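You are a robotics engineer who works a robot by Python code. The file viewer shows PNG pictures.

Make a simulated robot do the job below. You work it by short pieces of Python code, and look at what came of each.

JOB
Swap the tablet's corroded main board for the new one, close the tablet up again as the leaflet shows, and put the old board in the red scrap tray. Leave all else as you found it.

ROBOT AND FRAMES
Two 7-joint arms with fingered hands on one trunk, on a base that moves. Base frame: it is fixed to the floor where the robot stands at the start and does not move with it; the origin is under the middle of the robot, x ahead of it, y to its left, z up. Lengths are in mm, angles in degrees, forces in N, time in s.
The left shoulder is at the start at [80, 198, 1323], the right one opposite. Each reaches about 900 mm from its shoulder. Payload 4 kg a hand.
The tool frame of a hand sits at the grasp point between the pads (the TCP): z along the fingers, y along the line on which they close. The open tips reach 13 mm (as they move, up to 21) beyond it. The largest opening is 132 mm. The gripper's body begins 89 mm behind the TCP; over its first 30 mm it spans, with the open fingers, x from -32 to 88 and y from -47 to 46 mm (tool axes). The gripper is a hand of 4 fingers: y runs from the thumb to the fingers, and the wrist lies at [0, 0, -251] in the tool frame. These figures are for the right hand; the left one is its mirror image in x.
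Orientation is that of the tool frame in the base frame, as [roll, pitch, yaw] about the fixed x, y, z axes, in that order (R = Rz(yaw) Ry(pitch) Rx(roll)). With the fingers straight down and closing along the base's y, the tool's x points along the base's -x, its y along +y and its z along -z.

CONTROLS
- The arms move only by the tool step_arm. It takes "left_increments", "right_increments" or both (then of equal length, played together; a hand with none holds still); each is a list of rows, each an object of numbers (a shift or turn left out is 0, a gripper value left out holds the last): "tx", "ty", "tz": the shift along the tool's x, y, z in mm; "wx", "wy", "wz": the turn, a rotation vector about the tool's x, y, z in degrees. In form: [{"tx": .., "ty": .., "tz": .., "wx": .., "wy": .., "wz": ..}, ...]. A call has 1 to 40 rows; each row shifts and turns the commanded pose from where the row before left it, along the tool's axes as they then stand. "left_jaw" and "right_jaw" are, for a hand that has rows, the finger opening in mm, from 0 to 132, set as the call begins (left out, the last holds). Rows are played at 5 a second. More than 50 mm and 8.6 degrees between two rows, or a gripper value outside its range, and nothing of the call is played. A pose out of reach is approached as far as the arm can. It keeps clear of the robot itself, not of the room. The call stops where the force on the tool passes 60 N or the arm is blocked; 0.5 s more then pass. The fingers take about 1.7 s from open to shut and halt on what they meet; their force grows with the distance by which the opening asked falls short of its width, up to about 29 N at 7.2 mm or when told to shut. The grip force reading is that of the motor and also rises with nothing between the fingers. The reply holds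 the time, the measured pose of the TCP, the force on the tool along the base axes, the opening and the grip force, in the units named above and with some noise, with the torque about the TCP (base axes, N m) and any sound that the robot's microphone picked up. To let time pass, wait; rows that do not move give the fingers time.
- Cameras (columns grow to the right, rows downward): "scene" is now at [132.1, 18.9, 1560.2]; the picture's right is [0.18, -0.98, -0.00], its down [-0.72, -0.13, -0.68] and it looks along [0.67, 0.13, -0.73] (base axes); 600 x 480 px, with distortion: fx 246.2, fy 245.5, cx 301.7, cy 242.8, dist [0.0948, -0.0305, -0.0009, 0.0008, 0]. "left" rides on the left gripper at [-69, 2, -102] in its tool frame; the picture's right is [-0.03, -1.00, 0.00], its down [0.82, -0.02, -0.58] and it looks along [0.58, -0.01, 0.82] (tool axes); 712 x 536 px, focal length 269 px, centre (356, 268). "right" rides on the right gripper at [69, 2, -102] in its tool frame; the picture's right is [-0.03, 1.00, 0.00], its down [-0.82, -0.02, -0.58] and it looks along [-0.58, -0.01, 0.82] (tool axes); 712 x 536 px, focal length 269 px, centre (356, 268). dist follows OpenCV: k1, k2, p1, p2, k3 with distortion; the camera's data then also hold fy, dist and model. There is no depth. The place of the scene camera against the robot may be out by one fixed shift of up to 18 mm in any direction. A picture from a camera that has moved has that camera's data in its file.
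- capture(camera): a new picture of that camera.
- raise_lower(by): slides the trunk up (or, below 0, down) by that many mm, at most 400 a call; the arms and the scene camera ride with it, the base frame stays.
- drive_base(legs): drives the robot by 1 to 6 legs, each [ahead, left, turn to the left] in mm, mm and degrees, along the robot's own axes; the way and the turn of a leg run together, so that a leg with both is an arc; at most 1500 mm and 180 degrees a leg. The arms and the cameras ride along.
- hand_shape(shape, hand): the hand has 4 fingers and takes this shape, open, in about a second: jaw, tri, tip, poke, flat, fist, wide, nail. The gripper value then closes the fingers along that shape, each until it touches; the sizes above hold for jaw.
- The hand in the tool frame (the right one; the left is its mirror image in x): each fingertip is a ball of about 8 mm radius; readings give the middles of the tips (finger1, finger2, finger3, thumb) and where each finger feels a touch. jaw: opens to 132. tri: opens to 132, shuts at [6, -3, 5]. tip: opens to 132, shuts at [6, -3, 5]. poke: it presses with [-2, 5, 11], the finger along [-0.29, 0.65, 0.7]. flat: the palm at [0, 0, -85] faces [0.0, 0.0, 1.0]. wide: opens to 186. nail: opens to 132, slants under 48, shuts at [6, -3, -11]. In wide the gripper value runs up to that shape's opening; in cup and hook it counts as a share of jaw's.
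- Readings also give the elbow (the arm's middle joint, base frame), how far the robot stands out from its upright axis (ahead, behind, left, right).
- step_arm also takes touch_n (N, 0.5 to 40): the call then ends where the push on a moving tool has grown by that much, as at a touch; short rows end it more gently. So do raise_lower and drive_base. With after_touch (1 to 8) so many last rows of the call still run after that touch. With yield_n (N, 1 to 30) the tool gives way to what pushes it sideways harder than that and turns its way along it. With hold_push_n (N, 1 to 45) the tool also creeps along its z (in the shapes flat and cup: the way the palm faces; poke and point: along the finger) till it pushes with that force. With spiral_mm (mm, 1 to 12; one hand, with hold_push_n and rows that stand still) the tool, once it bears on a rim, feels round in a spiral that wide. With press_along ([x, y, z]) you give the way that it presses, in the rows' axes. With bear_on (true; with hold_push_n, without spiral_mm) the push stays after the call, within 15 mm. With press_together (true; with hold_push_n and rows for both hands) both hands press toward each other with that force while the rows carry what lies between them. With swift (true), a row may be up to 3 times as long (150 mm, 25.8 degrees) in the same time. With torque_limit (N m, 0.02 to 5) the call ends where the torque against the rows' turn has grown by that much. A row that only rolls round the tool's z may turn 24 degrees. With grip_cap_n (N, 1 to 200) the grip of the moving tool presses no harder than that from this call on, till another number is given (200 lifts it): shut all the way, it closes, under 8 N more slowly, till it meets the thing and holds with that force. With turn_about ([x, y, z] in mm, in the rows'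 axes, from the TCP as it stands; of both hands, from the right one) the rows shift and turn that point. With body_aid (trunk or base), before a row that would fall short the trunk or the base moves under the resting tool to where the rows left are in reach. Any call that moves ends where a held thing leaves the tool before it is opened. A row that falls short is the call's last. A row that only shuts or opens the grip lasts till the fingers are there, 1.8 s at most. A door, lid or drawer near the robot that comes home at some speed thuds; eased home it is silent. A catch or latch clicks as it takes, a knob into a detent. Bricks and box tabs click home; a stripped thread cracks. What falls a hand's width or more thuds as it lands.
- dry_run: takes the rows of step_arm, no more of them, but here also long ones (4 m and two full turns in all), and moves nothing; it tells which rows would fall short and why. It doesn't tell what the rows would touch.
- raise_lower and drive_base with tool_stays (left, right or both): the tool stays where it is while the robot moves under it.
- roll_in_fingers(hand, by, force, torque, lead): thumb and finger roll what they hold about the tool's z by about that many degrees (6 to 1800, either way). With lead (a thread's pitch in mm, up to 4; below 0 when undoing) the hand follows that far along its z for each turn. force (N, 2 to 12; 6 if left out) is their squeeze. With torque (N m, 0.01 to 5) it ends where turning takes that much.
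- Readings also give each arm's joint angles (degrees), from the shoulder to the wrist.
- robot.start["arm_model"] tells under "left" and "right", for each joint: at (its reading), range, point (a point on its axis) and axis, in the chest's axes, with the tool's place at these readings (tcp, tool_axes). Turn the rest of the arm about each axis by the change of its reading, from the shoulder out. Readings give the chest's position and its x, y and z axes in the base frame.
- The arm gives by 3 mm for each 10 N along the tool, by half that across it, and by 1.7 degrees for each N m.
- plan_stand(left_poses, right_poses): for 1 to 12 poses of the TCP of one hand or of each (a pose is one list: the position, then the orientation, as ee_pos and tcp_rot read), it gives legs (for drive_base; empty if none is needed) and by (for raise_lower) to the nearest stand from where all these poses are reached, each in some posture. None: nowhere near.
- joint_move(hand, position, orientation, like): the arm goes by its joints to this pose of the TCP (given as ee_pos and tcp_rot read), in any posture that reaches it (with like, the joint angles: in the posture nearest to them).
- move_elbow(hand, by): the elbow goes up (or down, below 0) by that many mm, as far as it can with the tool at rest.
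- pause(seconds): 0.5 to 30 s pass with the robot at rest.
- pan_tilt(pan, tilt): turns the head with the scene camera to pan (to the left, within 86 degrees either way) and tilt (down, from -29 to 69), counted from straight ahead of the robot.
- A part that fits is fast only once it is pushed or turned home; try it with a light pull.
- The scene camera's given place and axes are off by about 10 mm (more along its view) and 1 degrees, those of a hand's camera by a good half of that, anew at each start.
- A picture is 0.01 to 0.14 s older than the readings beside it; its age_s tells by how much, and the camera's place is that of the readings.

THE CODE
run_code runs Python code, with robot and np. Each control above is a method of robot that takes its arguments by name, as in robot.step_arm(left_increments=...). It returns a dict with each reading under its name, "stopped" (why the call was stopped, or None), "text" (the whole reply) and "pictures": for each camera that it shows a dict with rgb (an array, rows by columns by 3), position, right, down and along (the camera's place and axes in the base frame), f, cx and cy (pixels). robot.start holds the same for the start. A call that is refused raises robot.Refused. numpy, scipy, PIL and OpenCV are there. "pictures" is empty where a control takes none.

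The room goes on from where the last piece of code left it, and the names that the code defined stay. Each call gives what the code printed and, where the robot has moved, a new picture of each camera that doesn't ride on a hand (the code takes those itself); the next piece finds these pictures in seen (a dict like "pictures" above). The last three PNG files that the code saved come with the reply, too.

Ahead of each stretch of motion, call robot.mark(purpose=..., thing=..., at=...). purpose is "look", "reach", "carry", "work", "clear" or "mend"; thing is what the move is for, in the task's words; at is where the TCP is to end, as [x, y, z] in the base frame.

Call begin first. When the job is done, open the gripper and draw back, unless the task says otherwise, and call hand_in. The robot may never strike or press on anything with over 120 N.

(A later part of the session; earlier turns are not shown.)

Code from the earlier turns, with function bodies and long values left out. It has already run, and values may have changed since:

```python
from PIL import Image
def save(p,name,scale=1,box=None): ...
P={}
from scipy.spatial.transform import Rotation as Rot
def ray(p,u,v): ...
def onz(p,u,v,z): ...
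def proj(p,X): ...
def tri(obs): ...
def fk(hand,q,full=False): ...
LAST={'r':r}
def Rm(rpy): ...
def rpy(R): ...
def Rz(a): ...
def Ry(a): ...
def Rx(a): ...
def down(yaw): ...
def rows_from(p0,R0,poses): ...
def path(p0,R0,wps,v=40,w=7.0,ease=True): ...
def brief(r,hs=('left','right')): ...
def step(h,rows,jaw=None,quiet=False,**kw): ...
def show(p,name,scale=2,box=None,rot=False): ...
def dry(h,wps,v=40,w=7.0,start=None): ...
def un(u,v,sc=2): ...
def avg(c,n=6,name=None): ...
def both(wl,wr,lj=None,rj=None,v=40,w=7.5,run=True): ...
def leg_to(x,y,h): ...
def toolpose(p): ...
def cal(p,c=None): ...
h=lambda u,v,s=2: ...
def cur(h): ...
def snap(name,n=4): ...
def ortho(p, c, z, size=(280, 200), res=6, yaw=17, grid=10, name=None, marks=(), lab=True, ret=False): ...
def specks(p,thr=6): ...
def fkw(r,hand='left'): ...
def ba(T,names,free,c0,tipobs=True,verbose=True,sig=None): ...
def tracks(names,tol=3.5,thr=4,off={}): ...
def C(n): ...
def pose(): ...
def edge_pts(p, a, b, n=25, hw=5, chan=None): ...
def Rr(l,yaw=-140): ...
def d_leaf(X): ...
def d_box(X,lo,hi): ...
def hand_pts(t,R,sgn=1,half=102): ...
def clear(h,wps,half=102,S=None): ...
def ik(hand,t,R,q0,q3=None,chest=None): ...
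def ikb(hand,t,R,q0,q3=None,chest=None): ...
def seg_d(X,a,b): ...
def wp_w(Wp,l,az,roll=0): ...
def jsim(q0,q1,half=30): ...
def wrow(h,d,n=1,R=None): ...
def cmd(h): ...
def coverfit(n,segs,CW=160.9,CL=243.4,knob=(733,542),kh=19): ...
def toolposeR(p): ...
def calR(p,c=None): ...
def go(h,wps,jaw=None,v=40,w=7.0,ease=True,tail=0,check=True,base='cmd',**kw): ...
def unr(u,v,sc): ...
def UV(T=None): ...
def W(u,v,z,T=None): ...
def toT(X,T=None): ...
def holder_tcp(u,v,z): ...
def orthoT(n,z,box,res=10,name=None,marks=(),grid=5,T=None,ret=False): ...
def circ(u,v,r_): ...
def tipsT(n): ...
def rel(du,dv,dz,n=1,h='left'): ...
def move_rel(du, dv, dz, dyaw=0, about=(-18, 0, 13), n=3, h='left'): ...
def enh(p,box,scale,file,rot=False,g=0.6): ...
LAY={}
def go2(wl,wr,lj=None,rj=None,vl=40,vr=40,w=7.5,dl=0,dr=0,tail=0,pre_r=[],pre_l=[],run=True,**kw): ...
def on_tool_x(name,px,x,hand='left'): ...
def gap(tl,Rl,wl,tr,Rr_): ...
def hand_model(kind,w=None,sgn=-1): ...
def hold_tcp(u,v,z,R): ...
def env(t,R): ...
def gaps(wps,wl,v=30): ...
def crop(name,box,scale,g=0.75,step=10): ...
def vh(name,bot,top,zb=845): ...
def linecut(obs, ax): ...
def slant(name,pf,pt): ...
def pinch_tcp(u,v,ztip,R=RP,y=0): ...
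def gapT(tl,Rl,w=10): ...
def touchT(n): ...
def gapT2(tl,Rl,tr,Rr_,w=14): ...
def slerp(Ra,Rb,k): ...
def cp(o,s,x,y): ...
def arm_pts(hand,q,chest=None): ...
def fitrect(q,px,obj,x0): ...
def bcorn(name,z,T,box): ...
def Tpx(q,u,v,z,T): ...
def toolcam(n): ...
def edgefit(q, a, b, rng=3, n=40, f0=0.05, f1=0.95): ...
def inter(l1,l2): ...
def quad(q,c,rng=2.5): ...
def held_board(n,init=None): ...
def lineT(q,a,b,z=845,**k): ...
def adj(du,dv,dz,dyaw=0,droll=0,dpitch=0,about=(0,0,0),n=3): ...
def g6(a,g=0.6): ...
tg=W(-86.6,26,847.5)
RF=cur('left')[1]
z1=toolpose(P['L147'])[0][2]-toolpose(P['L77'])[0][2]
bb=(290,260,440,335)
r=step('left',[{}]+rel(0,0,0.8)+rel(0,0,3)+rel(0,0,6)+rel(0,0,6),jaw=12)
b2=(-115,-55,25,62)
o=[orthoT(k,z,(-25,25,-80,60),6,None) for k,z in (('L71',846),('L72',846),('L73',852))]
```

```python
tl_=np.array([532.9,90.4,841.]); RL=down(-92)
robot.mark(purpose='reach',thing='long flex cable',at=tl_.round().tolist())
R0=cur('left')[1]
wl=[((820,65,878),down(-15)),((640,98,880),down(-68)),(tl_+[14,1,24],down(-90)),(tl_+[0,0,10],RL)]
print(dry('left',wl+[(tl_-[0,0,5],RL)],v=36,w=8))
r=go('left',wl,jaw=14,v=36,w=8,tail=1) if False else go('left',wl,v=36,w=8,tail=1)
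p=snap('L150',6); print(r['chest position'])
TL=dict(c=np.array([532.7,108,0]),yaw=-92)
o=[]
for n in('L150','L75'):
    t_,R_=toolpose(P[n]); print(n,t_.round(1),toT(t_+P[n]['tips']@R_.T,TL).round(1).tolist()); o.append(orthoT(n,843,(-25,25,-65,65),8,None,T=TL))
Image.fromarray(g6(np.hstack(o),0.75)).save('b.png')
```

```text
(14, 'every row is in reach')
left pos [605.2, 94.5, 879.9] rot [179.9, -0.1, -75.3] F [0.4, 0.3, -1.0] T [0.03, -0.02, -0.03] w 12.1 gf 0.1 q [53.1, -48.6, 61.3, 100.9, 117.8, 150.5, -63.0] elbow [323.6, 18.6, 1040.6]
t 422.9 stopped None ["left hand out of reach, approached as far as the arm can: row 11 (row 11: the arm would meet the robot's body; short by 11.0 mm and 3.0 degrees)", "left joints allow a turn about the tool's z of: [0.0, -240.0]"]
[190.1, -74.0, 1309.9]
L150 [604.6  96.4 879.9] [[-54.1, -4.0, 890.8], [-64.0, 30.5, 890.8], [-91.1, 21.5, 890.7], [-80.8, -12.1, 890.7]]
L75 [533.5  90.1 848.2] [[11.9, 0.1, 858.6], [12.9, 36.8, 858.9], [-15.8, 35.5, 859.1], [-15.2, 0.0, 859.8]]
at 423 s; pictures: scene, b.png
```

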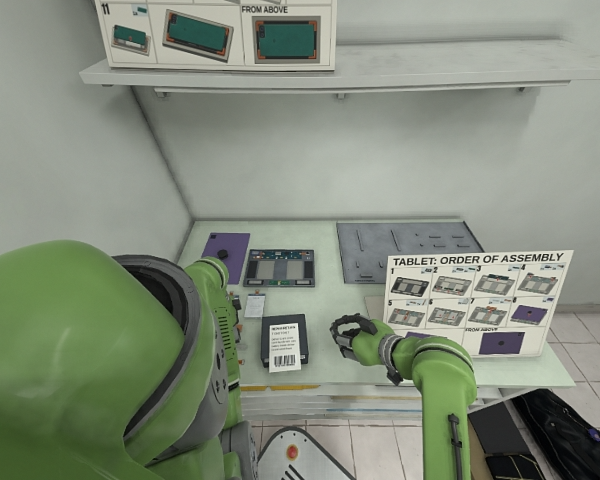

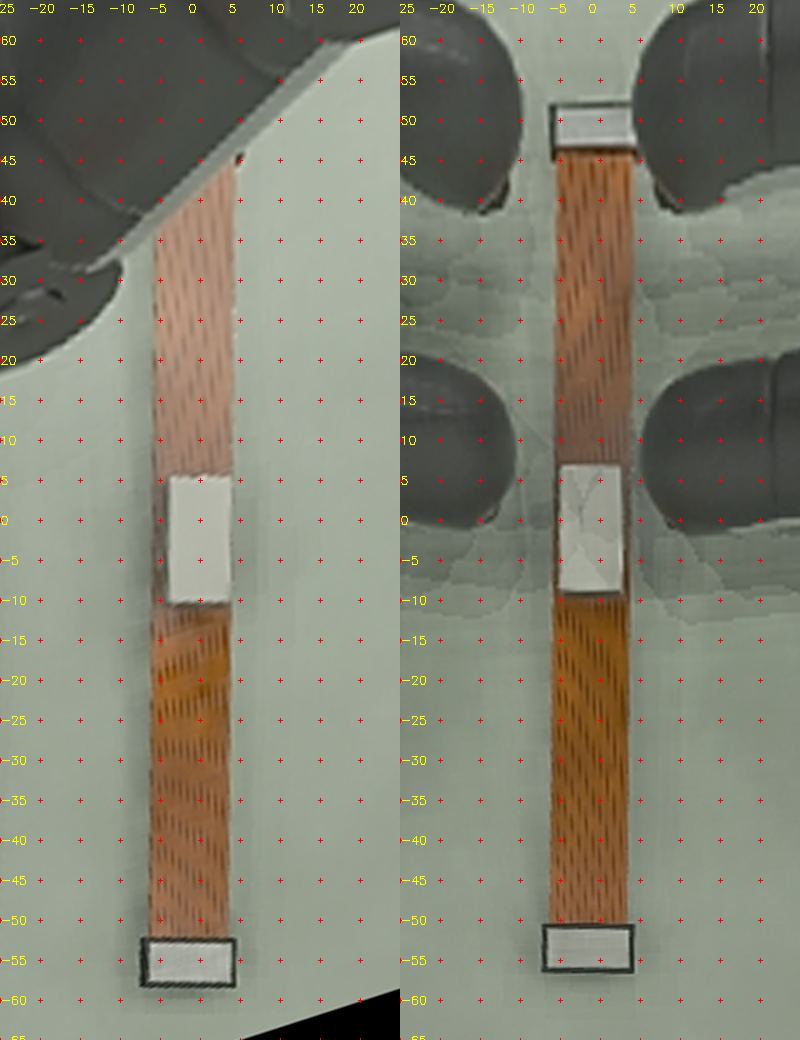

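```python
print(LAST['r']['text'][-900:])
c0=cmd('left'); R0=cur('left')[1]; print(c0)
for wl in ([(tl_+[14,1,22],down(-90)),(tl_+[0,0,10],RL),(tl_-[0,0,5],RL)],[((590,94,862),down(-80)),(tl_+[10,0,14],RL),(tl_+[0,0,10],RL),(tl_-[0,0,5],RL)]):
    print(robot.dry_run(left_increments=rows_from(c0,R0,path(c0,R0,wl,20,7)))['text'].split('\n')[0])
```

```text
hand out of reach, approached as far as the arm can: row 11 (row 11: the arm would meet the robot's body; short by 11.0 mm and 3.0 degrees)
right_ee_pos: [559.5, -202.3, 964.5]
right_tcp_rot: [179.9, 45.2, -139.8]
right_ft_force: [-0.1, -0.7, -0.5]
right_ft_torque: [-0.03, 0.03, 0.01]
right_grip_width: 0.2
right_grip_force: 9.8
right_shape: tip
right_fingertips: [[17.0, 4.4, 4.4], [-18.3, 5.3, 6.3], [-18.4, -5.6, 5.9], [17.6, -7.8, 4.0]]
right_joint angles: [-30.5, -26.1, 45.5, 102.1, 65.4, -106.4, -95.3]
right_elbow: [146.7, -281.7, 1015.1]
left joints allow a turn about the tool's z of: [0.0, -240.0]
trunk travel left (down, up): [-717.0, 123.0]
robot x, y, heading: [191.9, -73.6, -37.7]
stands out: [417.0, 275.0, 460.0, 312.0]
chest position: [190.1, -74.0, 1309.9]
chest axes: [[0.7898, -0.6134, -0.0005], [0.6134, 0.7898, -0.0003], [0.0006, -0.0001, 1.0]]
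head pan, tilt: [36.0, 48.1]
[605.79  95.9  878.15]
every row is in reach
every row is in reach
at 423 s; pictures: scene
```

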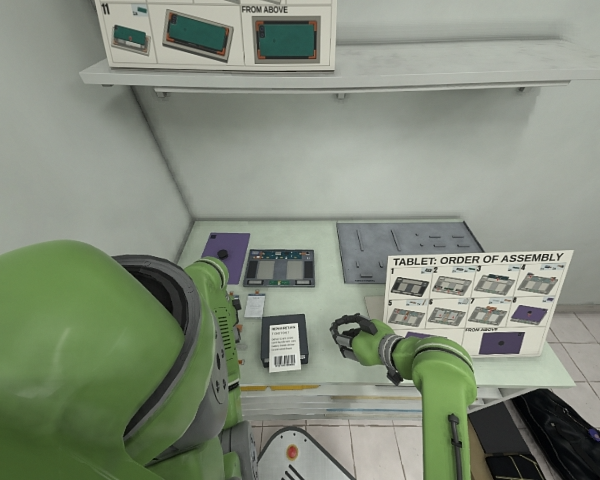

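```python
r=robot.raise_lower(by=60,tool_stays='left'); LAST['r']=r; brief(r); print(r['chest position'])
wl=[(tl_+[16,1,21],down(-89)),(tl_+[0,0,10],RL)]
r=go('left',wl,v=24,w=7,tail=1)
p=snap('L151',6); print(r['chest position'])
o=[]
for n in('L151','L75'):
    t_,R_=toolpose(P[n]); print(n,t_.round(1),toT(t_+P[n]['tips']@R_.T,TL).round(1).tolist()); o.append(orthoT(n,843,(-25,25,-65,65),8,None,T=TL))
Image.fromarray(g6(np.hstack(o),0.75)).save('b.png')
```

```text
left pos [605.0, 95.5, 878.8] rot [179.8, -0.1, -75.3] F [-0.3, -0.2, 0.4] T [0.03, -0.01, 0.03] w 12.1 gf 0.2 q [53.2, -44.2, 50.6, 101.1, 127.9, 137.5, -52.9] elbow [312.5, 17.1, 1074.1]
right pos [560.0, -202.7, 1022.0] rot [179.8, 45.1, -139.6] F [0.7, -0.1, -0.5] T [-0.02, 0.02, -0.01] w 0.2 gf 9.8 q [-30.5, -30.2, 53.6, 98.0, 65.4, -106.4, -95.4] elbow [146.7, -284.9, 1071.4]
t 425.0 stopped None []
[190.1, -75.2, 1357.6]
left pos [532.1, 91.9, 851.4] rot [-179.8, 0.0, -92.1] F [-0.3, -0.7, -0.3] T [0.0, -0.02, 0.0] w 12.1 gf 0.0 q [58.5, -54.6, 42.1, 111.1, 138.1, 121.7, -64.7] elbow [242.9, -14.8, 1093.8]
t 426.6 stopped None ["left joints allow a turn about the tool's z of: [110.0, -240.0]"]
[190.9, -74.8, 1362.4]
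L151 [533.4  92.3 850.2] [[12.5, -2.1, 861.1], [13.0, 33.8, 860.9], [-15.6, 33.0, 861.0], [-15.5, -2.2, 861.2]]
L75 [533.5  90.1 848.2] [[11.9, 0.1, 858.6], [12.9, 36.8, 858.9], [-15.8, 35.5, 859.1], [-15.2, 0.0, 859.8]]
at 427 s; pictures: scene, b.png
```

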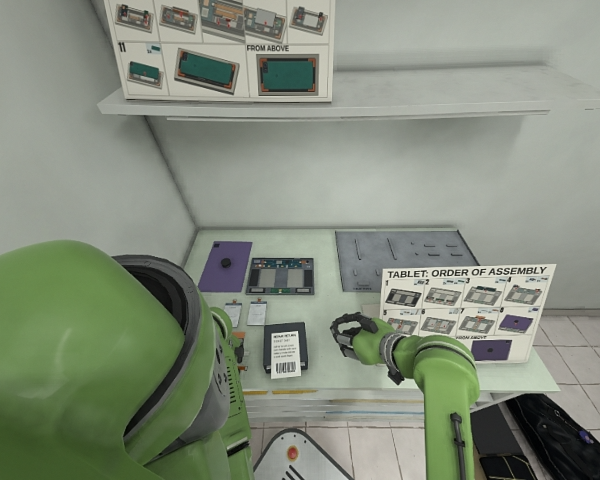

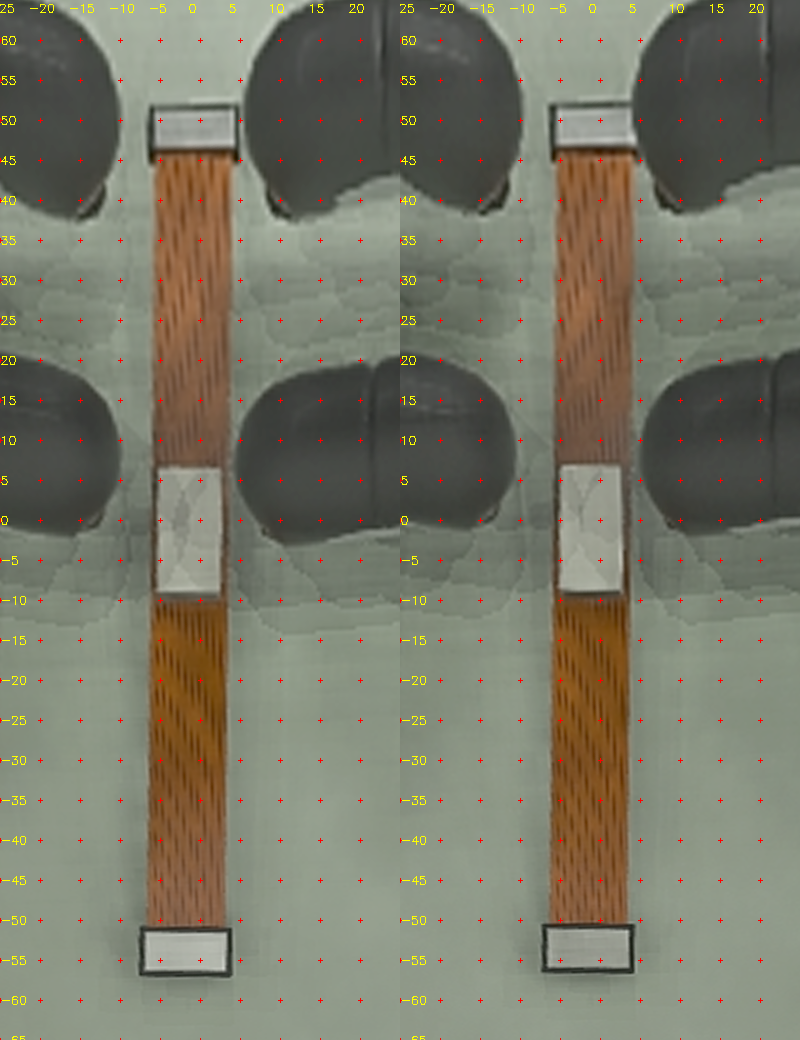

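```python
r=step('left',adj(0,0,-4,-0.4,0,0,(-18,0,0),1)+wrow('left',[0,-0.6,-4])+wrow('left',[0,0,-9],7)+wrow('left',[0,0,3.2])+[{}],touch_n=2,after_touch=2)
p=snap('L152',5); print(toolpose(p)[0],toolpose(P['L74'])[0],r.get('left_touch'))
bb=(320,40,420,330)
Image.fromarray(np.hstack([crop('L74',bb,4,g=0.7),crop('L152',bb,4,g=0.7)])).save('a.png')
```

```text
left pos [532.7, 90.6, 841.5] rot [-179.8, 0.0, -92.5] F [-0.4, -0.3, -0.5] T [0.01, -0.03, 0.02] w 12.2 gf 0.0 q [58.4, -53.7, 40.5, 110.2, 139.4, 119.5, -63.8] elbow [244.1, -12.8, 1091.3]
t 429.1 stopped None ["left joints allow a turn about the tool's z of: [100.0, -240.0]", 'a touch in row 8; it went on from row 10']
[532.27  91.69 839.83] [533.43  91.18 840.13] None
at 429 s; pictures: scene, a.png
```

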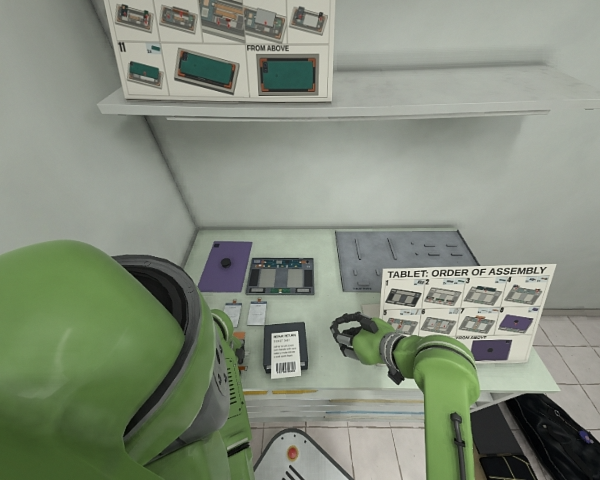

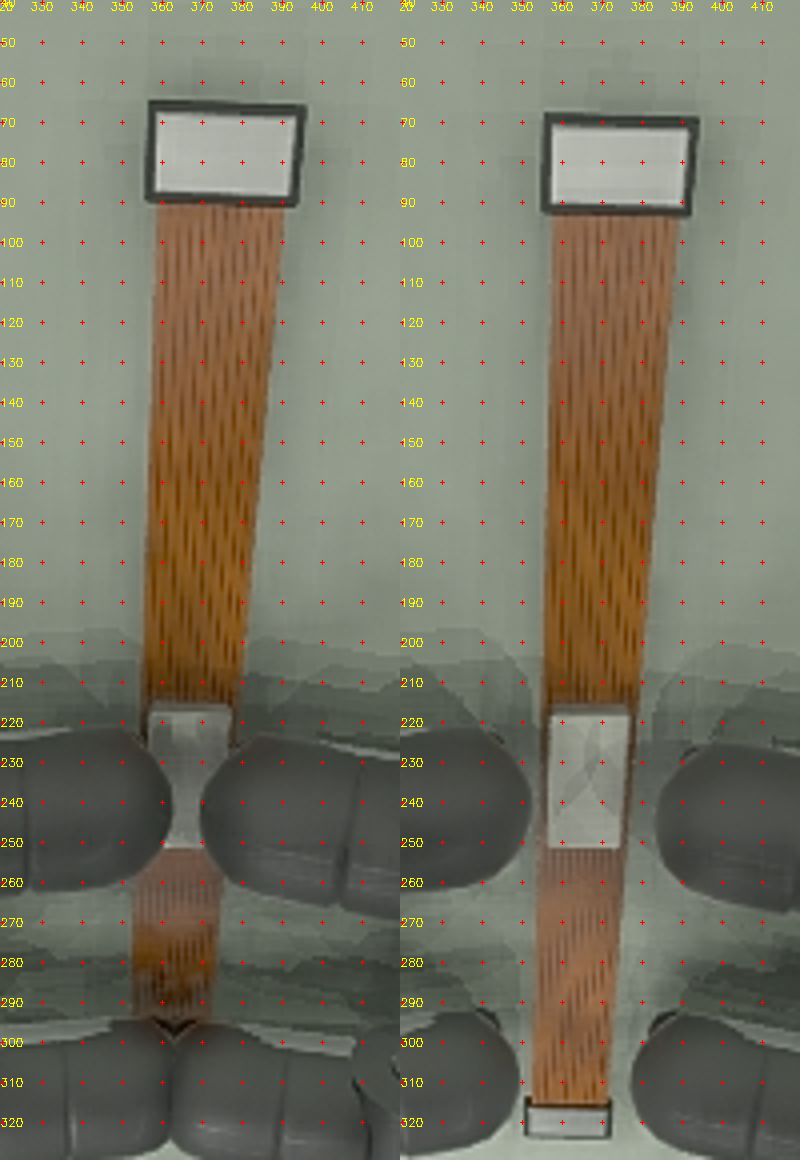

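```python
r=step('left',wrow('left',[0,0,-0.9])+[{}]*5,jaw=0,grip_cap_n=12)
print(r['left_fingertips'],r.get('left_touch'))
p=snap('L153',4)
robot.mark(purpose='carry',thing='long flex cable',at=W(-2,11,843).round().tolist())
r=step('left',rel(0,0,3)+rel(0,0,4)+rel(0,0,4)+[{}])
print(r['left_fingertips'],r.get('left_touch'))
p=snap('L154',5)
Image.fromarray(np.hstack([crop(k,bb,3,g=0.7) for k in('L73','L74','L153','L154')])).save('a.png')
```

```text
left pos [533.1, 90.5, 841.1] rot [-179.9, 0.1, -92.5] F [-0.6, -1.0, -0.3] T [0.03, -0.01, -0.02] w 0.1 gf 12.6 q [58.3, -53.6, 40.5, 110.1, 139.4, 119.5, -63.7] elbow [244.1, -12.8, 1091.3]
t 430.9 stopped None ["left joints allow a turn about the tool's z of: [100.0, -240.0]"]
[[-17.7, 5.1, -11.6], [18.0, 6.1, -11.3], [17.4, -5.7, -10.9], [-18.3, -6.5, -11.7]] None
left pos [534.4, 88.8, 851.7] rot [-179.8, 0.1, -92.7] F [0.7, 0.0, -0.6] T [0.02, -0.01, 0.02] w 0.1 gf 11.9 q [57.5, -54.4, 41.7, 112.1, 137.2, 123.3, -65.1] elbow [241.8, -13.1, 1087.5]
t 431.9 stopped None ["left joints allow a turn about the tool's z of: [80.0, -240.0]"]
[[-17.7, 5.1, -11.6], [18.0, 6.1, -11.3], [17.4, -5.7, -10.9], [-18.3, -6.5, -11.7]] None
at 432 s; pictures: scene, a.png
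```

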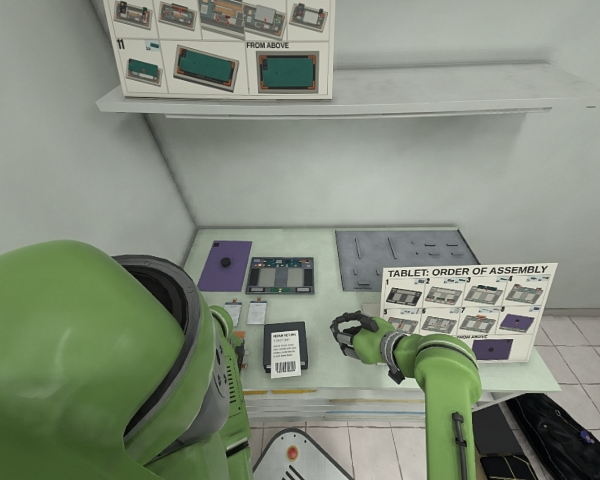

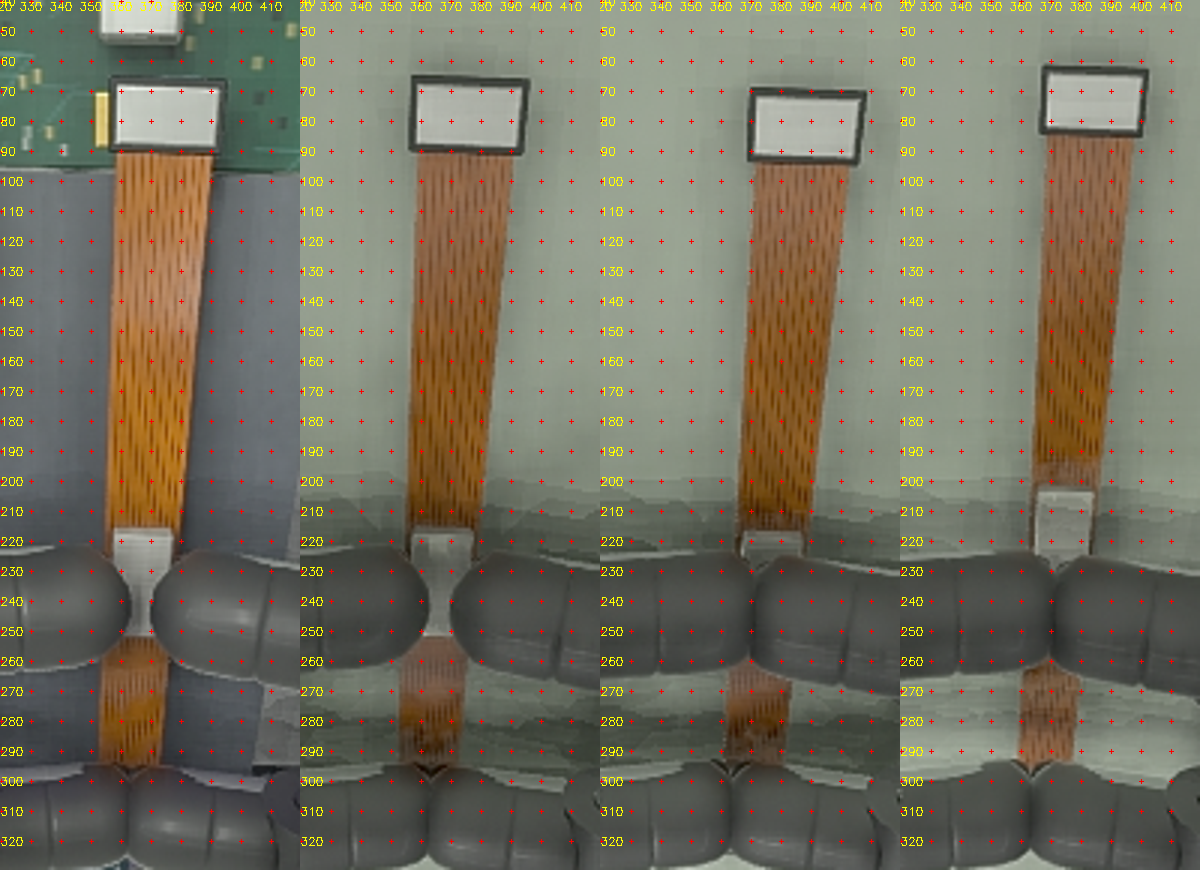

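```python
n='L154'; t_,R_=toolpose(P[n]); print(toT(t_+P[n]['tips']@R_.T,TL).round(1).tolist())
q=C(n); pts=toT(np.array([onz(q,384.4,73.5,843),onz(q,374.3,203,844.4),onz(q,369,285,842)]),TL); print(pts.round(1))
Image.fromarray(g6(orthoT(n,843,(-25,25,-65,65),8,None,T=TL),0.75)).save('b.png')
```

```text
[[3.6, -0.2, 862.9], [5.0, 35.5, 862.5], [-6.8, 35.0, 862.1], [-8.0, -0.7, 863.0]]
[[ -5.8 -54.5 843. ]
 [ -4.8 -10.1 844.4]
 [ -4.6  36.3 842. ]]
at 432 s; pictures: b.png
```

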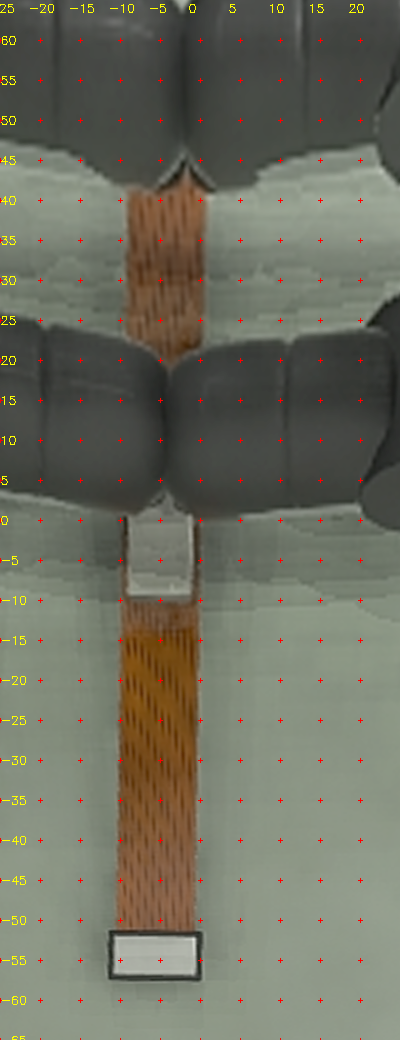

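```python
robot.mark(purpose='mend',thing='long flex cable',at=[537,91,838])
r=step('left',wrow('left',[3.0,1.2,-3],2)+wrow('left',[0,0,-7],2)+wrow('left',[0,0,-8],6),jaw=13,touch_n=2)
p=snap('L155',4); n='L155'; t_,R_=toolpose(P[n]); print(t_,toT(t_+P[n]['tips']@R_.T,TL).round(1).tolist(),r.get('left_touch'))
Image.fromarray(np.hstack([crop(k,bb,4,g=0.7) for k in('L152','L155')])).save('a.png')
```

```text
left pos [535.7, 91.1, 837.6] rot [-179.9, 0.0, -92.5] F [0.3, 0.0, 0.9] T [0.01, -0.02, -0.03] w 13.3 gf 0.1 q [57.9, -52.5, 39.6, 111.4, 138.1, 121.8, -64.6] elbow [245.0, -14.8, 1080.1]
t 434.4 stopped stopped in row 10 (left hand): the force on the tool changed by as much as was asked; the commanded pose now lies on the row's line, as far along as the tool got ["left joints allow a turn about the tool's z of: [90.0, -240.0]", "stopped in row 10 (left hand): the force on the tool changed by as much as was asked; the commanded pose now lies on the row's line, as far along as the tool got"]
[536.59  91.7  837.36] [[9.7, -1.8, 848.6], [11.0, 33.7, 848.4], [-18.6, 34.0, 848.0], [-20.0, -1.5, 849.0]] [[-18.1, 13.1, -3.6], None, [17.7, -13.7, -2.6], None]
at 434 s; pictures: scene, a.png
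```

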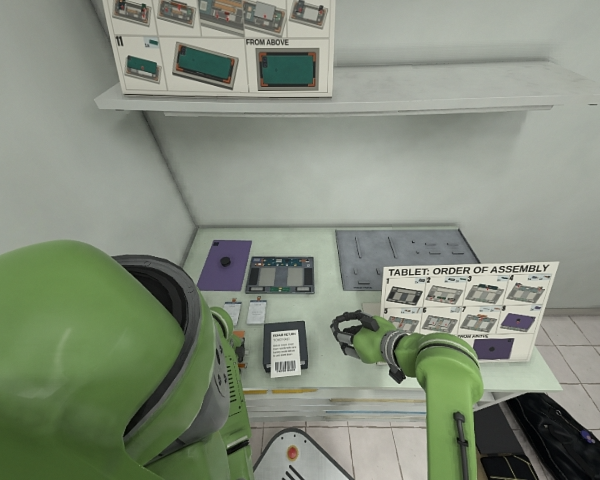

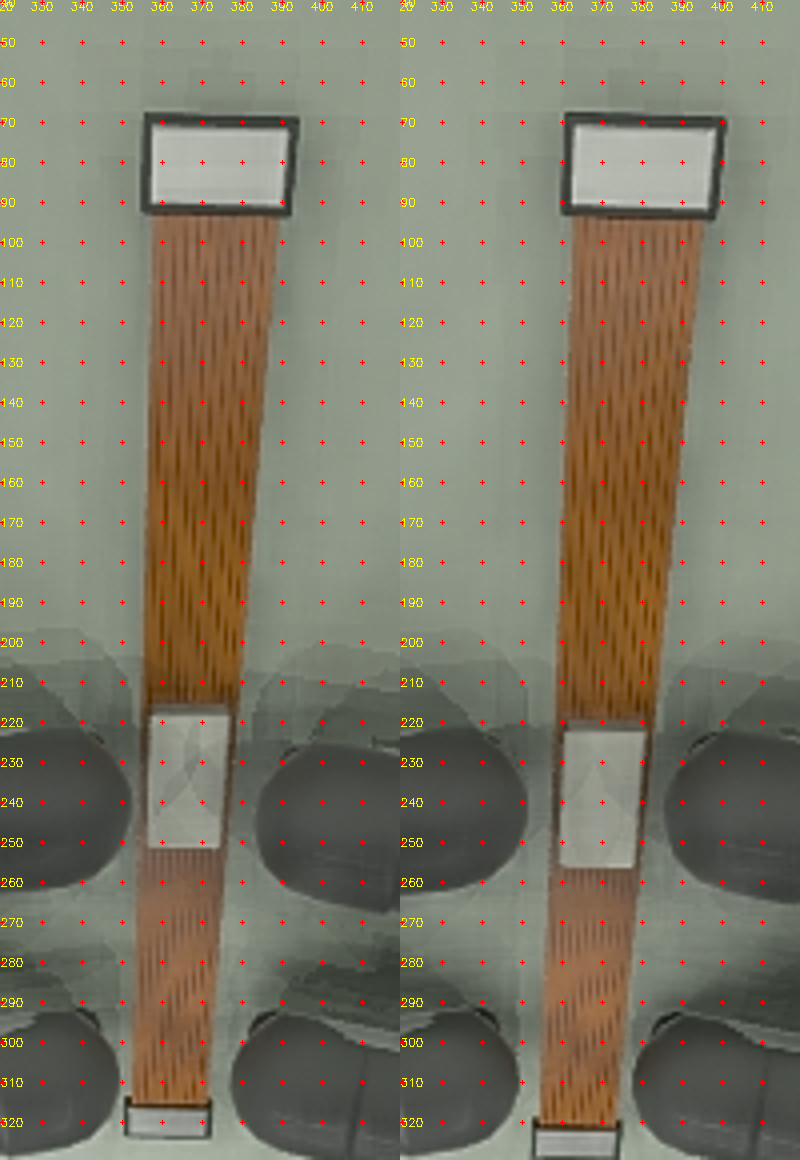

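```python
r=step('left',[{}]*7,jaw=0,grip_cap_n=10,hold_push_n=2)
print(r['left_fingertips'],r.get('left_touch'))
p=snap('L156',4)
if r.get('left_touch') and r['left_touch'][0] and r['left_touch'][3]:
    robot.mark(purpose='carry',thing='long flex cable',at=W(-2,11,843).round().tolist())
    r=step('left',rel(0,0,3)+rel(0,0,4)+rel(0,0,5)+[{}])
    print(r['left_fingertips'],r.get('left_touch'))
p=snap('L157',5)
Image.fromarray(np.hstack([crop(k,bb,3,g=0.7) for k in('L73','L155','L156','L157')])).save('a.png')
```

```text
left pos [536.4, 90.7, 836.3] rot [-179.8, 0.1, -92.5] F [-1.3, 0.4, 4.0] T [0.04, -0.03, 0.0] w 3.0 gf 4.8 q [57.9, -52.4, 39.5, 111.3, 138.1, 121.5, -64.5] elbow [245.0, -14.8, 1080.1]
t 436.6 stopped None ["left joints allow a turn about the tool's z of: [90.0, -240.0]"]
[[-18.0, 9.8, -11.5], [18.0, 6.8, -12.1], [18.8, -6.8, -10.6], [-18.8, -10.3, -10.8]] [[-18.0, 3.7, -8.1], None, [19.0, -3.2, -5.7], [-22.4, -5.3, -5.7]]
left pos [533.8, 91.2, 848.8] rot [-179.8, 0.0, -92.5] F [-0.7, 0.3, -0.1] T [0.03, 0.04, -0.01] w 2.6 gf 4.4 q [58.2, -53.5, 40.8, 113.5, 136.0, 125.3, -67.0] elbow [245.1, -15.1, 1075.6]
t 437.5 stopped None ["left joints allow a turn about the tool's z of: [100.0, -240.0]"]
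[[-18.0, 9.8, -11.5], [18.0, 6.8, -12.1], [18.8, -6.8, -10.6], [-18.8, -10.3, -10.8]] [[-19.0, 3.8, -7.5], [18.5, 2.4, -7.0], [16.3, -4.9, -6.1], [-23.5, -5.9, -4.5]]
at 437 s; pictures: scene, a.png
```

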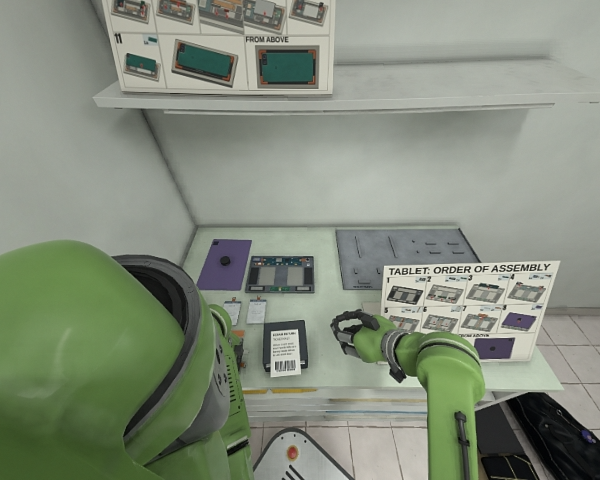

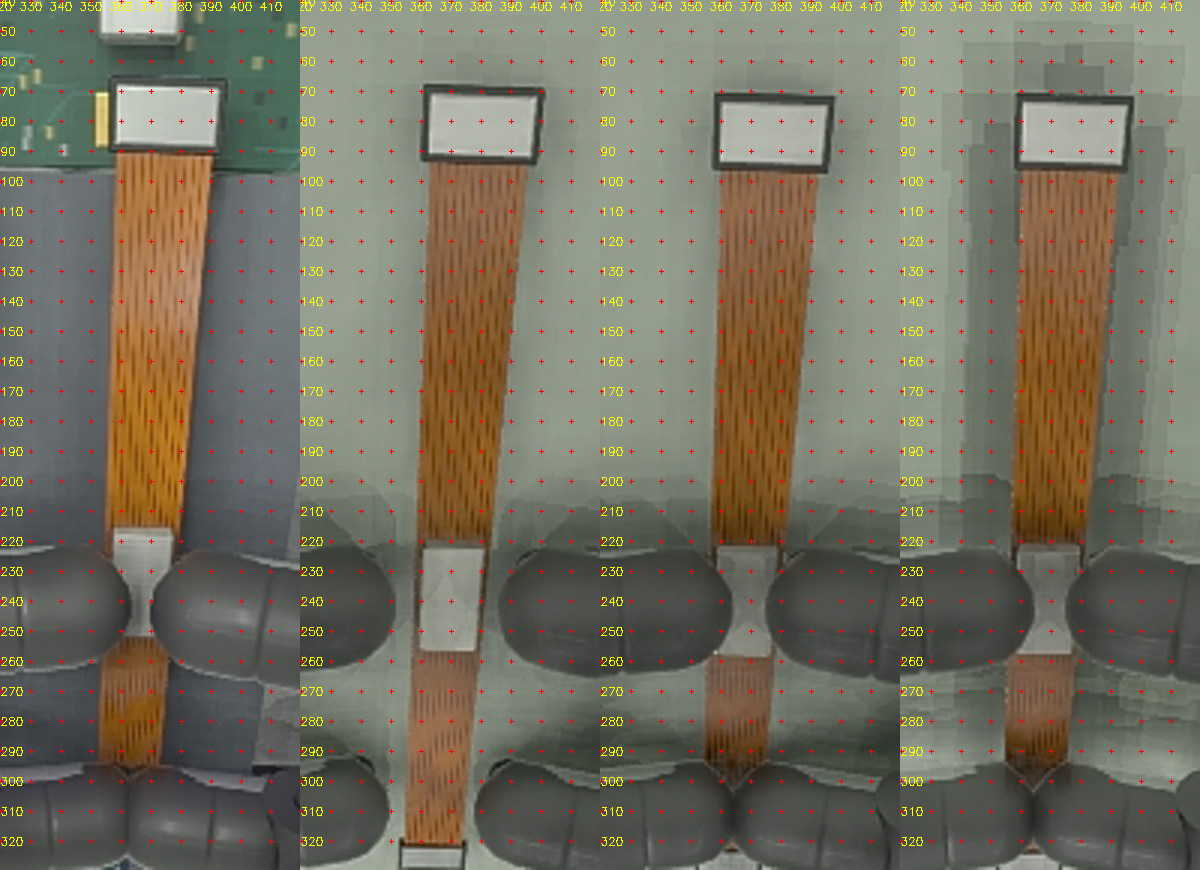

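```python
tg=W(-1.8,10.6,849.5); RF=down(-2.0)
wl=[((560,90,864),down(-86)),((700,72,868),down(-45)),(tg+[-25,22,16],down(-8)),(tg+[-2,2,7],RF),(tg,RF)]
r=go('left',wl,v=26,w=6.5,tail=1)
print(r['left_fingertips'],r.get('left_touch'),r['chest position'])
p=snap('L158',6); t_,R_=toolpose(p); print(toT(t_))
zc=t_[2]+6.3
b3=(-25,25,-80,60)
o=[orthoT('L71',846.2,b3,7,None),orthoT('L158',844.5,b3,7,None),orthoT('L158',zc,b3,7,None)]
Image.fromarray(g6(np.hstack(o))).save('b.png')
```

```text
left pos [853.2, -36.2, 849.6] rot [179.7, 0.2, -2.2] F [-0.3, 0.3, 0.1] T [-0.01, 0.02, 0.03] w 3.0 gf 4.6 q [29.9, 18.4, 15.7, 67.3, 135.6, 126.4, 51.0] elbow [547.1, 9.0, 1077.8]
t 441.9 stopped None ["left joints allow a turn about the tool's z of: [230.0, -120.0]"]
[[-18.0, 9.8, -11.5], [18.5, 6.1, -11.3], [18.1, -7.0, -11.9], [-18.9, -10.2, -12.6]] [[-20.5, 4.1, -5.9], [16.2, 2.1, -6.6], None, [-20.2, -4.7, -6.0]] [191.7, -75.2, 1355.9]
[  0.22  11.93 849.51]
at 442 s; pictures: scene, b.png
```

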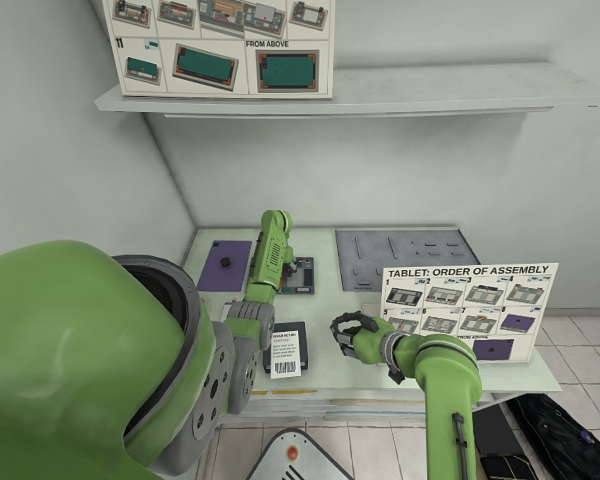

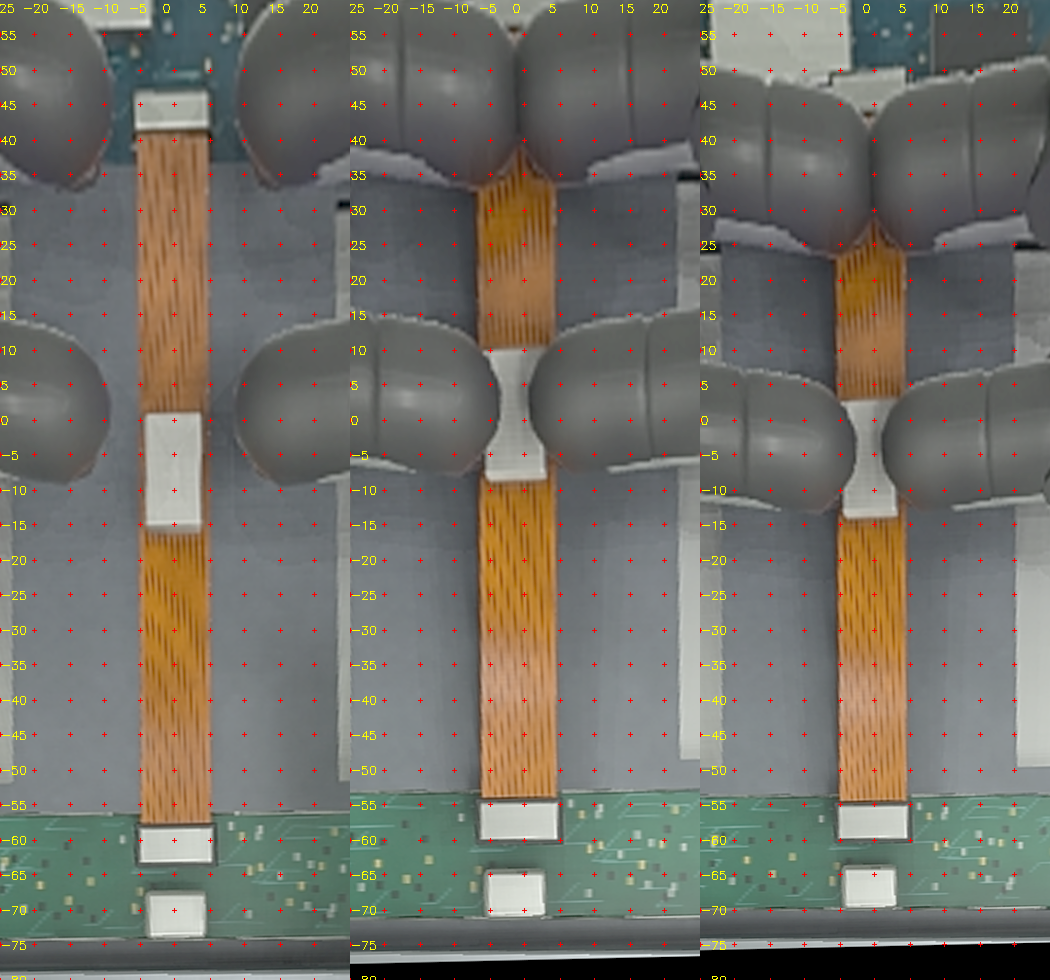

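```python
r=step('left',adj(-1.25,-0.7,-3,0.1,0,0,(-18,0,0),1)+rel(0,0,-8,7),touch_n=1.8)
print(r['left_fingertips'],r.get('left_touch'))
p=snap('L159',6); t_,R_=toolpose(p); print(toT(t_))
o=[orthoT('L71',846.2,b3,7,None),orthoT('L159',844.5,b3,7,None),orthoT('L159',t_[2]+6.3,b3,7,None)]
Image.fromarray(g6(np.hstack(o))).save('b.png')
Image.fromarray(np.hstack([crop(k,(335,30,415,110),8,g=0.7) for k in('L72','L159')])).save('a.png')
```

```text
left pos [851.9, -34.3, 843.9] rot [179.9, 0.3, -2.0] F [0.6, 1.2, 0.7] T [0.01, -0.04, 0.03] w 0.9 gf 4.9 q [30.1, 18.6, 14.9, 66.8, 136.1, 125.2, 51.8] elbow [549.6, 8.7, 1075.0]
t 443.4 stopped stopped in row 5 (left hand): the force on the tool changed by as much as was asked; the commanded pose now lies on the row's line, as far along as the tool got ["left joints allow a turn about the tool's z of: [230.0, -120.0]", "stopped in row 5 (left hand): the force on the tool changed by as much as was asked; the commanded pose now lies on the row's line, as far along as the tool got"]
[[-18.1, 9.0, -10.1], [18.5, 6.1, -11.3], [18.8, -6.0, -12.8], [-17.9, -9.6, -11.2]] [[-18.7, 3.7, -5.3], None, None, [-16.1, -3.9, -4.0]]
[ -2.09   9.76 842.75]
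at 443 s; pictures: scene, b.png, a.png
```

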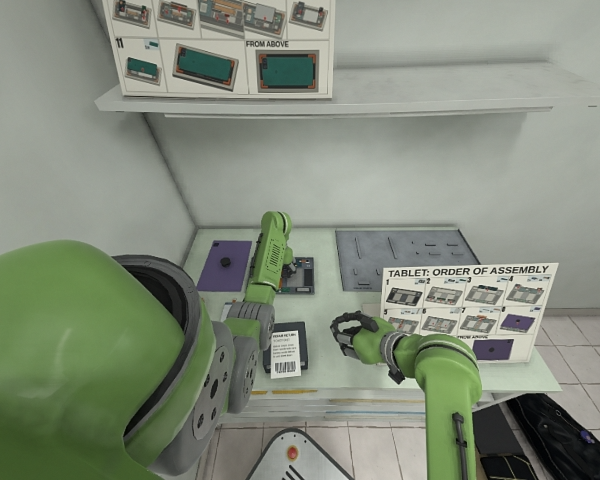

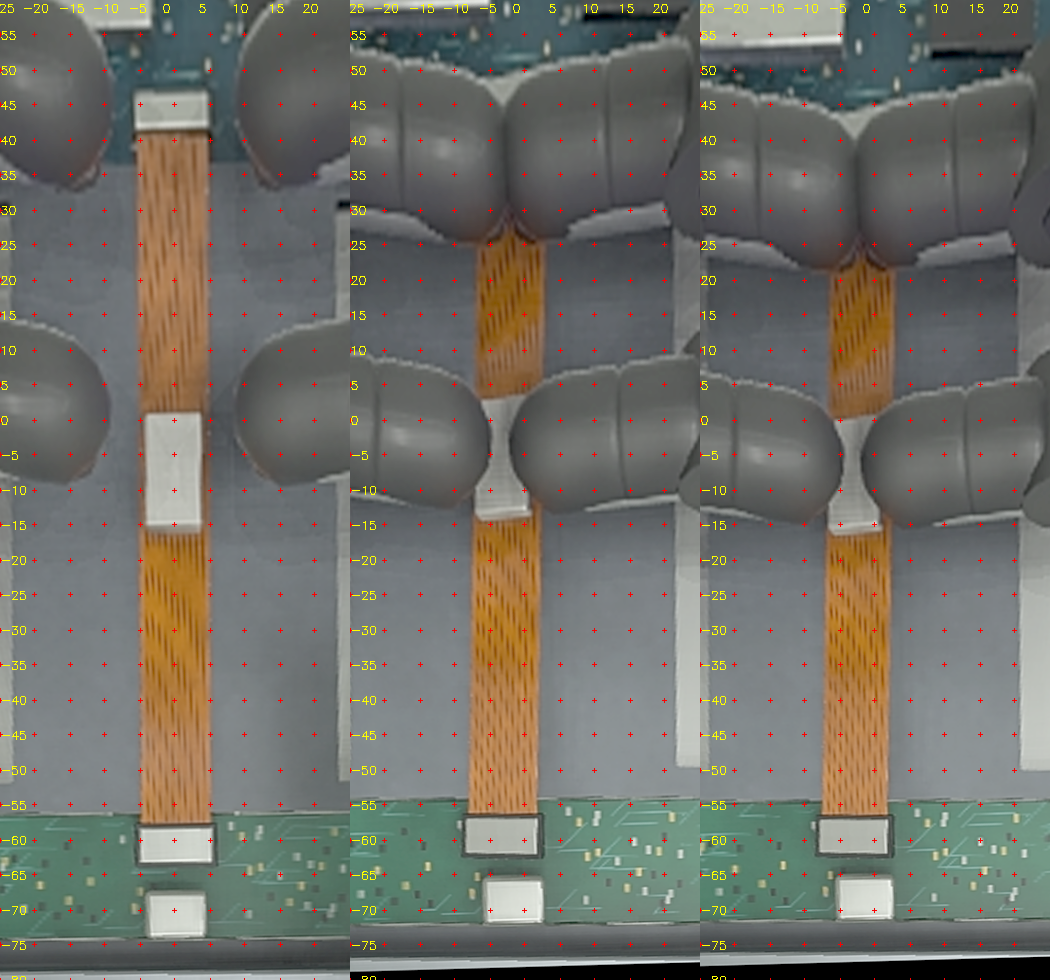

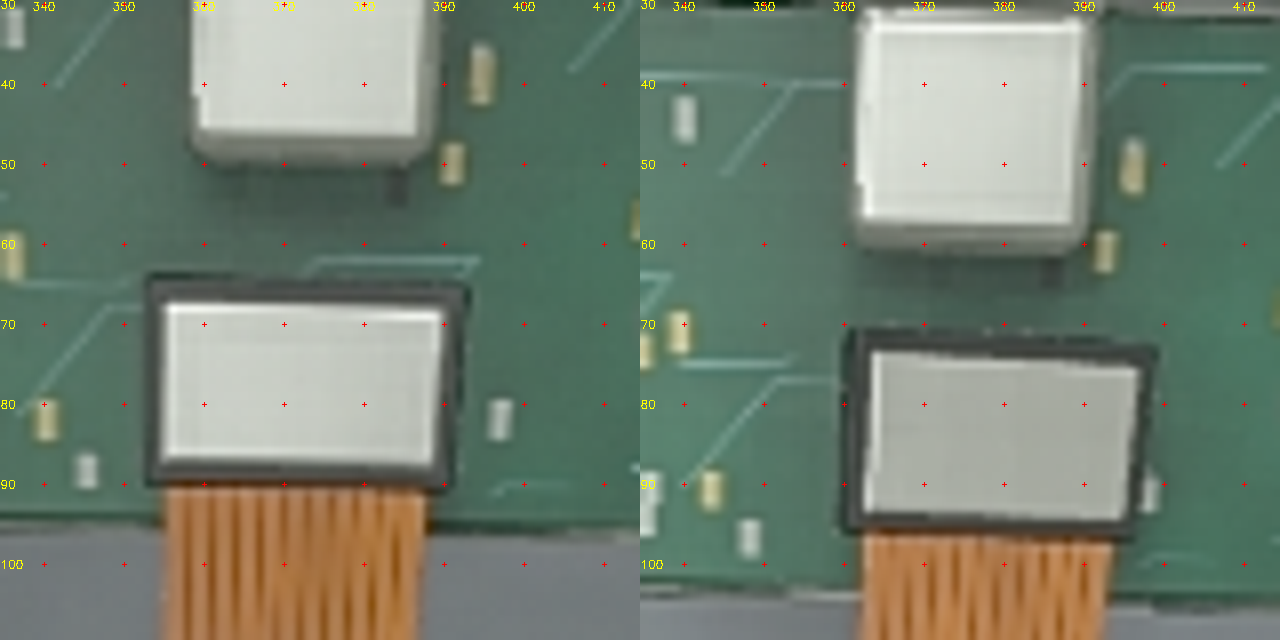

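```python
r=step('left',adj(1.0,1.1,0.2,0,0,0,(-18,0,0),2),quiet=True)
r=step('left',[{}]*2+rel(0,0,1.5)+rel(0,0,4),jaw=11)
print([l for l in r['text'].split('\n') if 'heard' in l])
p=snap('L160',6); t_,R_=toolpose(p); print(toT(t_),tipsT('L160').round(1))
o=[orthoT('L71',846.2,b3,7,None),orthoT('L160',846.2,b3,7,None)]
Image.fromarray(g6(np.hstack(o))).save('b.png')
```

```text
left pos [853.5, -33.8, 850.7] rot [179.9, 0.2, -2.0] F [0.8, -0.1, -0.1] T [0.03, 0.02, 0.01] w 9.8 gf 0.1 q [30.0, 18.5, 15.7, 67.0, 135.3, 126.6, 51.0] elbow [548.1, 9.9, 1080.0]
t 445.9 stopped None ["left joints allow a turn about the tool's z of: [230.0, -120.0]"]
[]
[ -1.96  11.3  850.03] [[ 12.7  -7.1 860.6]
 [ 11.4  29.9 860.4]
 [-15.5  28.9 860.6]
 [-16.2  -6.9 861.4]]
at 446 s; pictures: scene, b.png
```

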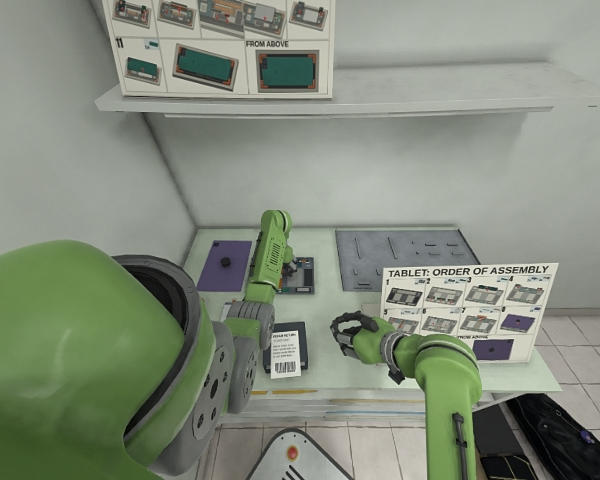

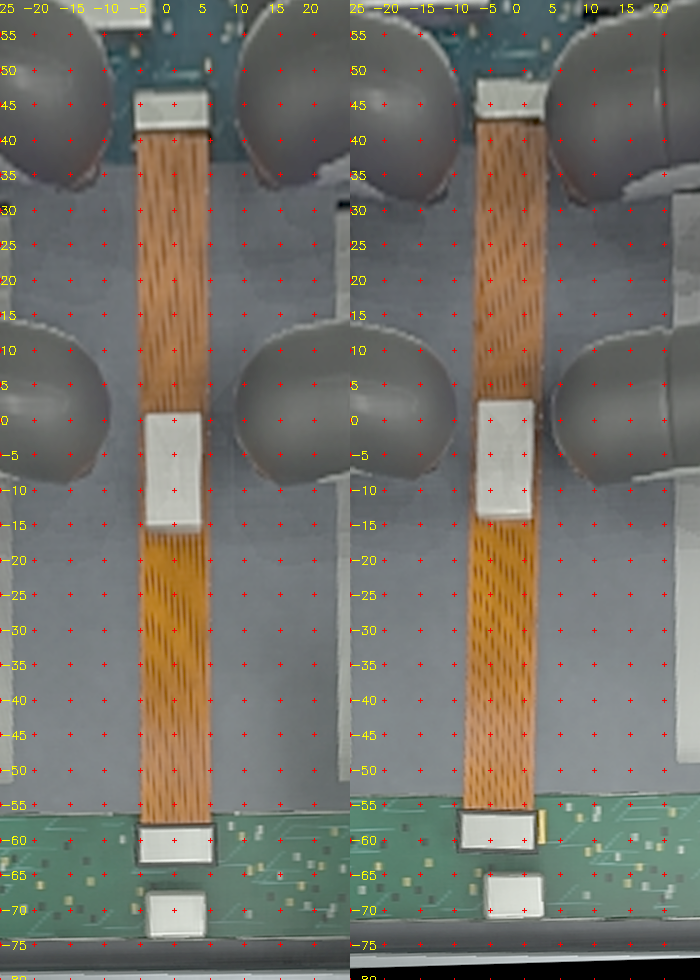

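```python
robot.mark(purpose='work',thing='long flex cable',at=W(-1,10,842).round().tolist())
r=step('left',adj(0.9,-1.0,-4,0.4,0,0,(-18,0,0),1)+rel(0,0,-7,6),touch_n=1.5)
r=step('left',[{}]*7,jaw=0,grip_cap_n=10,hold_push_n=4)
print(r['left_fingertips'],r.get('left_touch'),[l for l in r['text'].split('\n') if 'heard' in l])
p=snap('L161',6); t_,R_=toolpose(p); print(toT(t_),tipsT('L161').round(1))
o=[orthoT('L72',846.2,b3,7,None),orthoT('L161',846.2,b3,7,None)]
Image.fromarray(g6(np.hstack(o))).save('b.png')
Image.fromarray(np.hstack([crop(k,(335,30,415,110),8,g=0.7) for k in('L72','L161')])).save('a.png')
```

```text
left pos [853.3, -33.7, 841.9] rot [179.8, 0.3, -1.5] F [-0.2, 0.5, -0.1] T [0.03, 0.06, -0.01] w 10.9 gf 0.1 q [30.0, 18.6, 14.8, 66.8, 136.3, 125.0, 52.6] elbow [549.8, 7.1, 1076.3]
t 447.7 stopped stopped in row 6 (left hand): the force on the tool changed by as much as was asked; the commanded pose now lies on the row's line, as far along as the tool got ["left joints allow a turn about the tool's z of: [230.0, -120.0]", "stopped in row 6 (left hand): the force on the tool changed by as much as was asked; the commanded pose now lies on the row's line, as far along as the tool got"]
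left pos [853.5, -33.7, 841.9] rot [179.9, 0.3, -1.5] F [1.9, -0.4, 4.8] T [0.04, 0.08, -0.04] w 3.0 gf 10.1 q [30.0, 18.7, 14.7, 66.6, 136.3, 124.9, 52.6] elbow [548.4, 9.4, 1075.9]
t 450.2 stopped None ["left joints allow a turn about the tool's z of: [230.0, -120.0]", 'heard: snap']
[[-17.8, 8.5, -11.0], [18.0, 4.5, -13.8], [18.0, -6.1, -12.8], [-19.0, -8.6, -11.9]] [[-19.2, 3.4, -4.9], None, None, [-19.9, -4.3, -5.6]] ['heard: snap']
[ -3.02   9.55 841.69] [[  5.7  -8.1 852.8]
 [  1.2  27.7 855.4]
 [ -9.4  27.6 854.4]
 [-11.4  -9.5 853.7]]
at 450 s; pictures: scene, b.png, a.png
```

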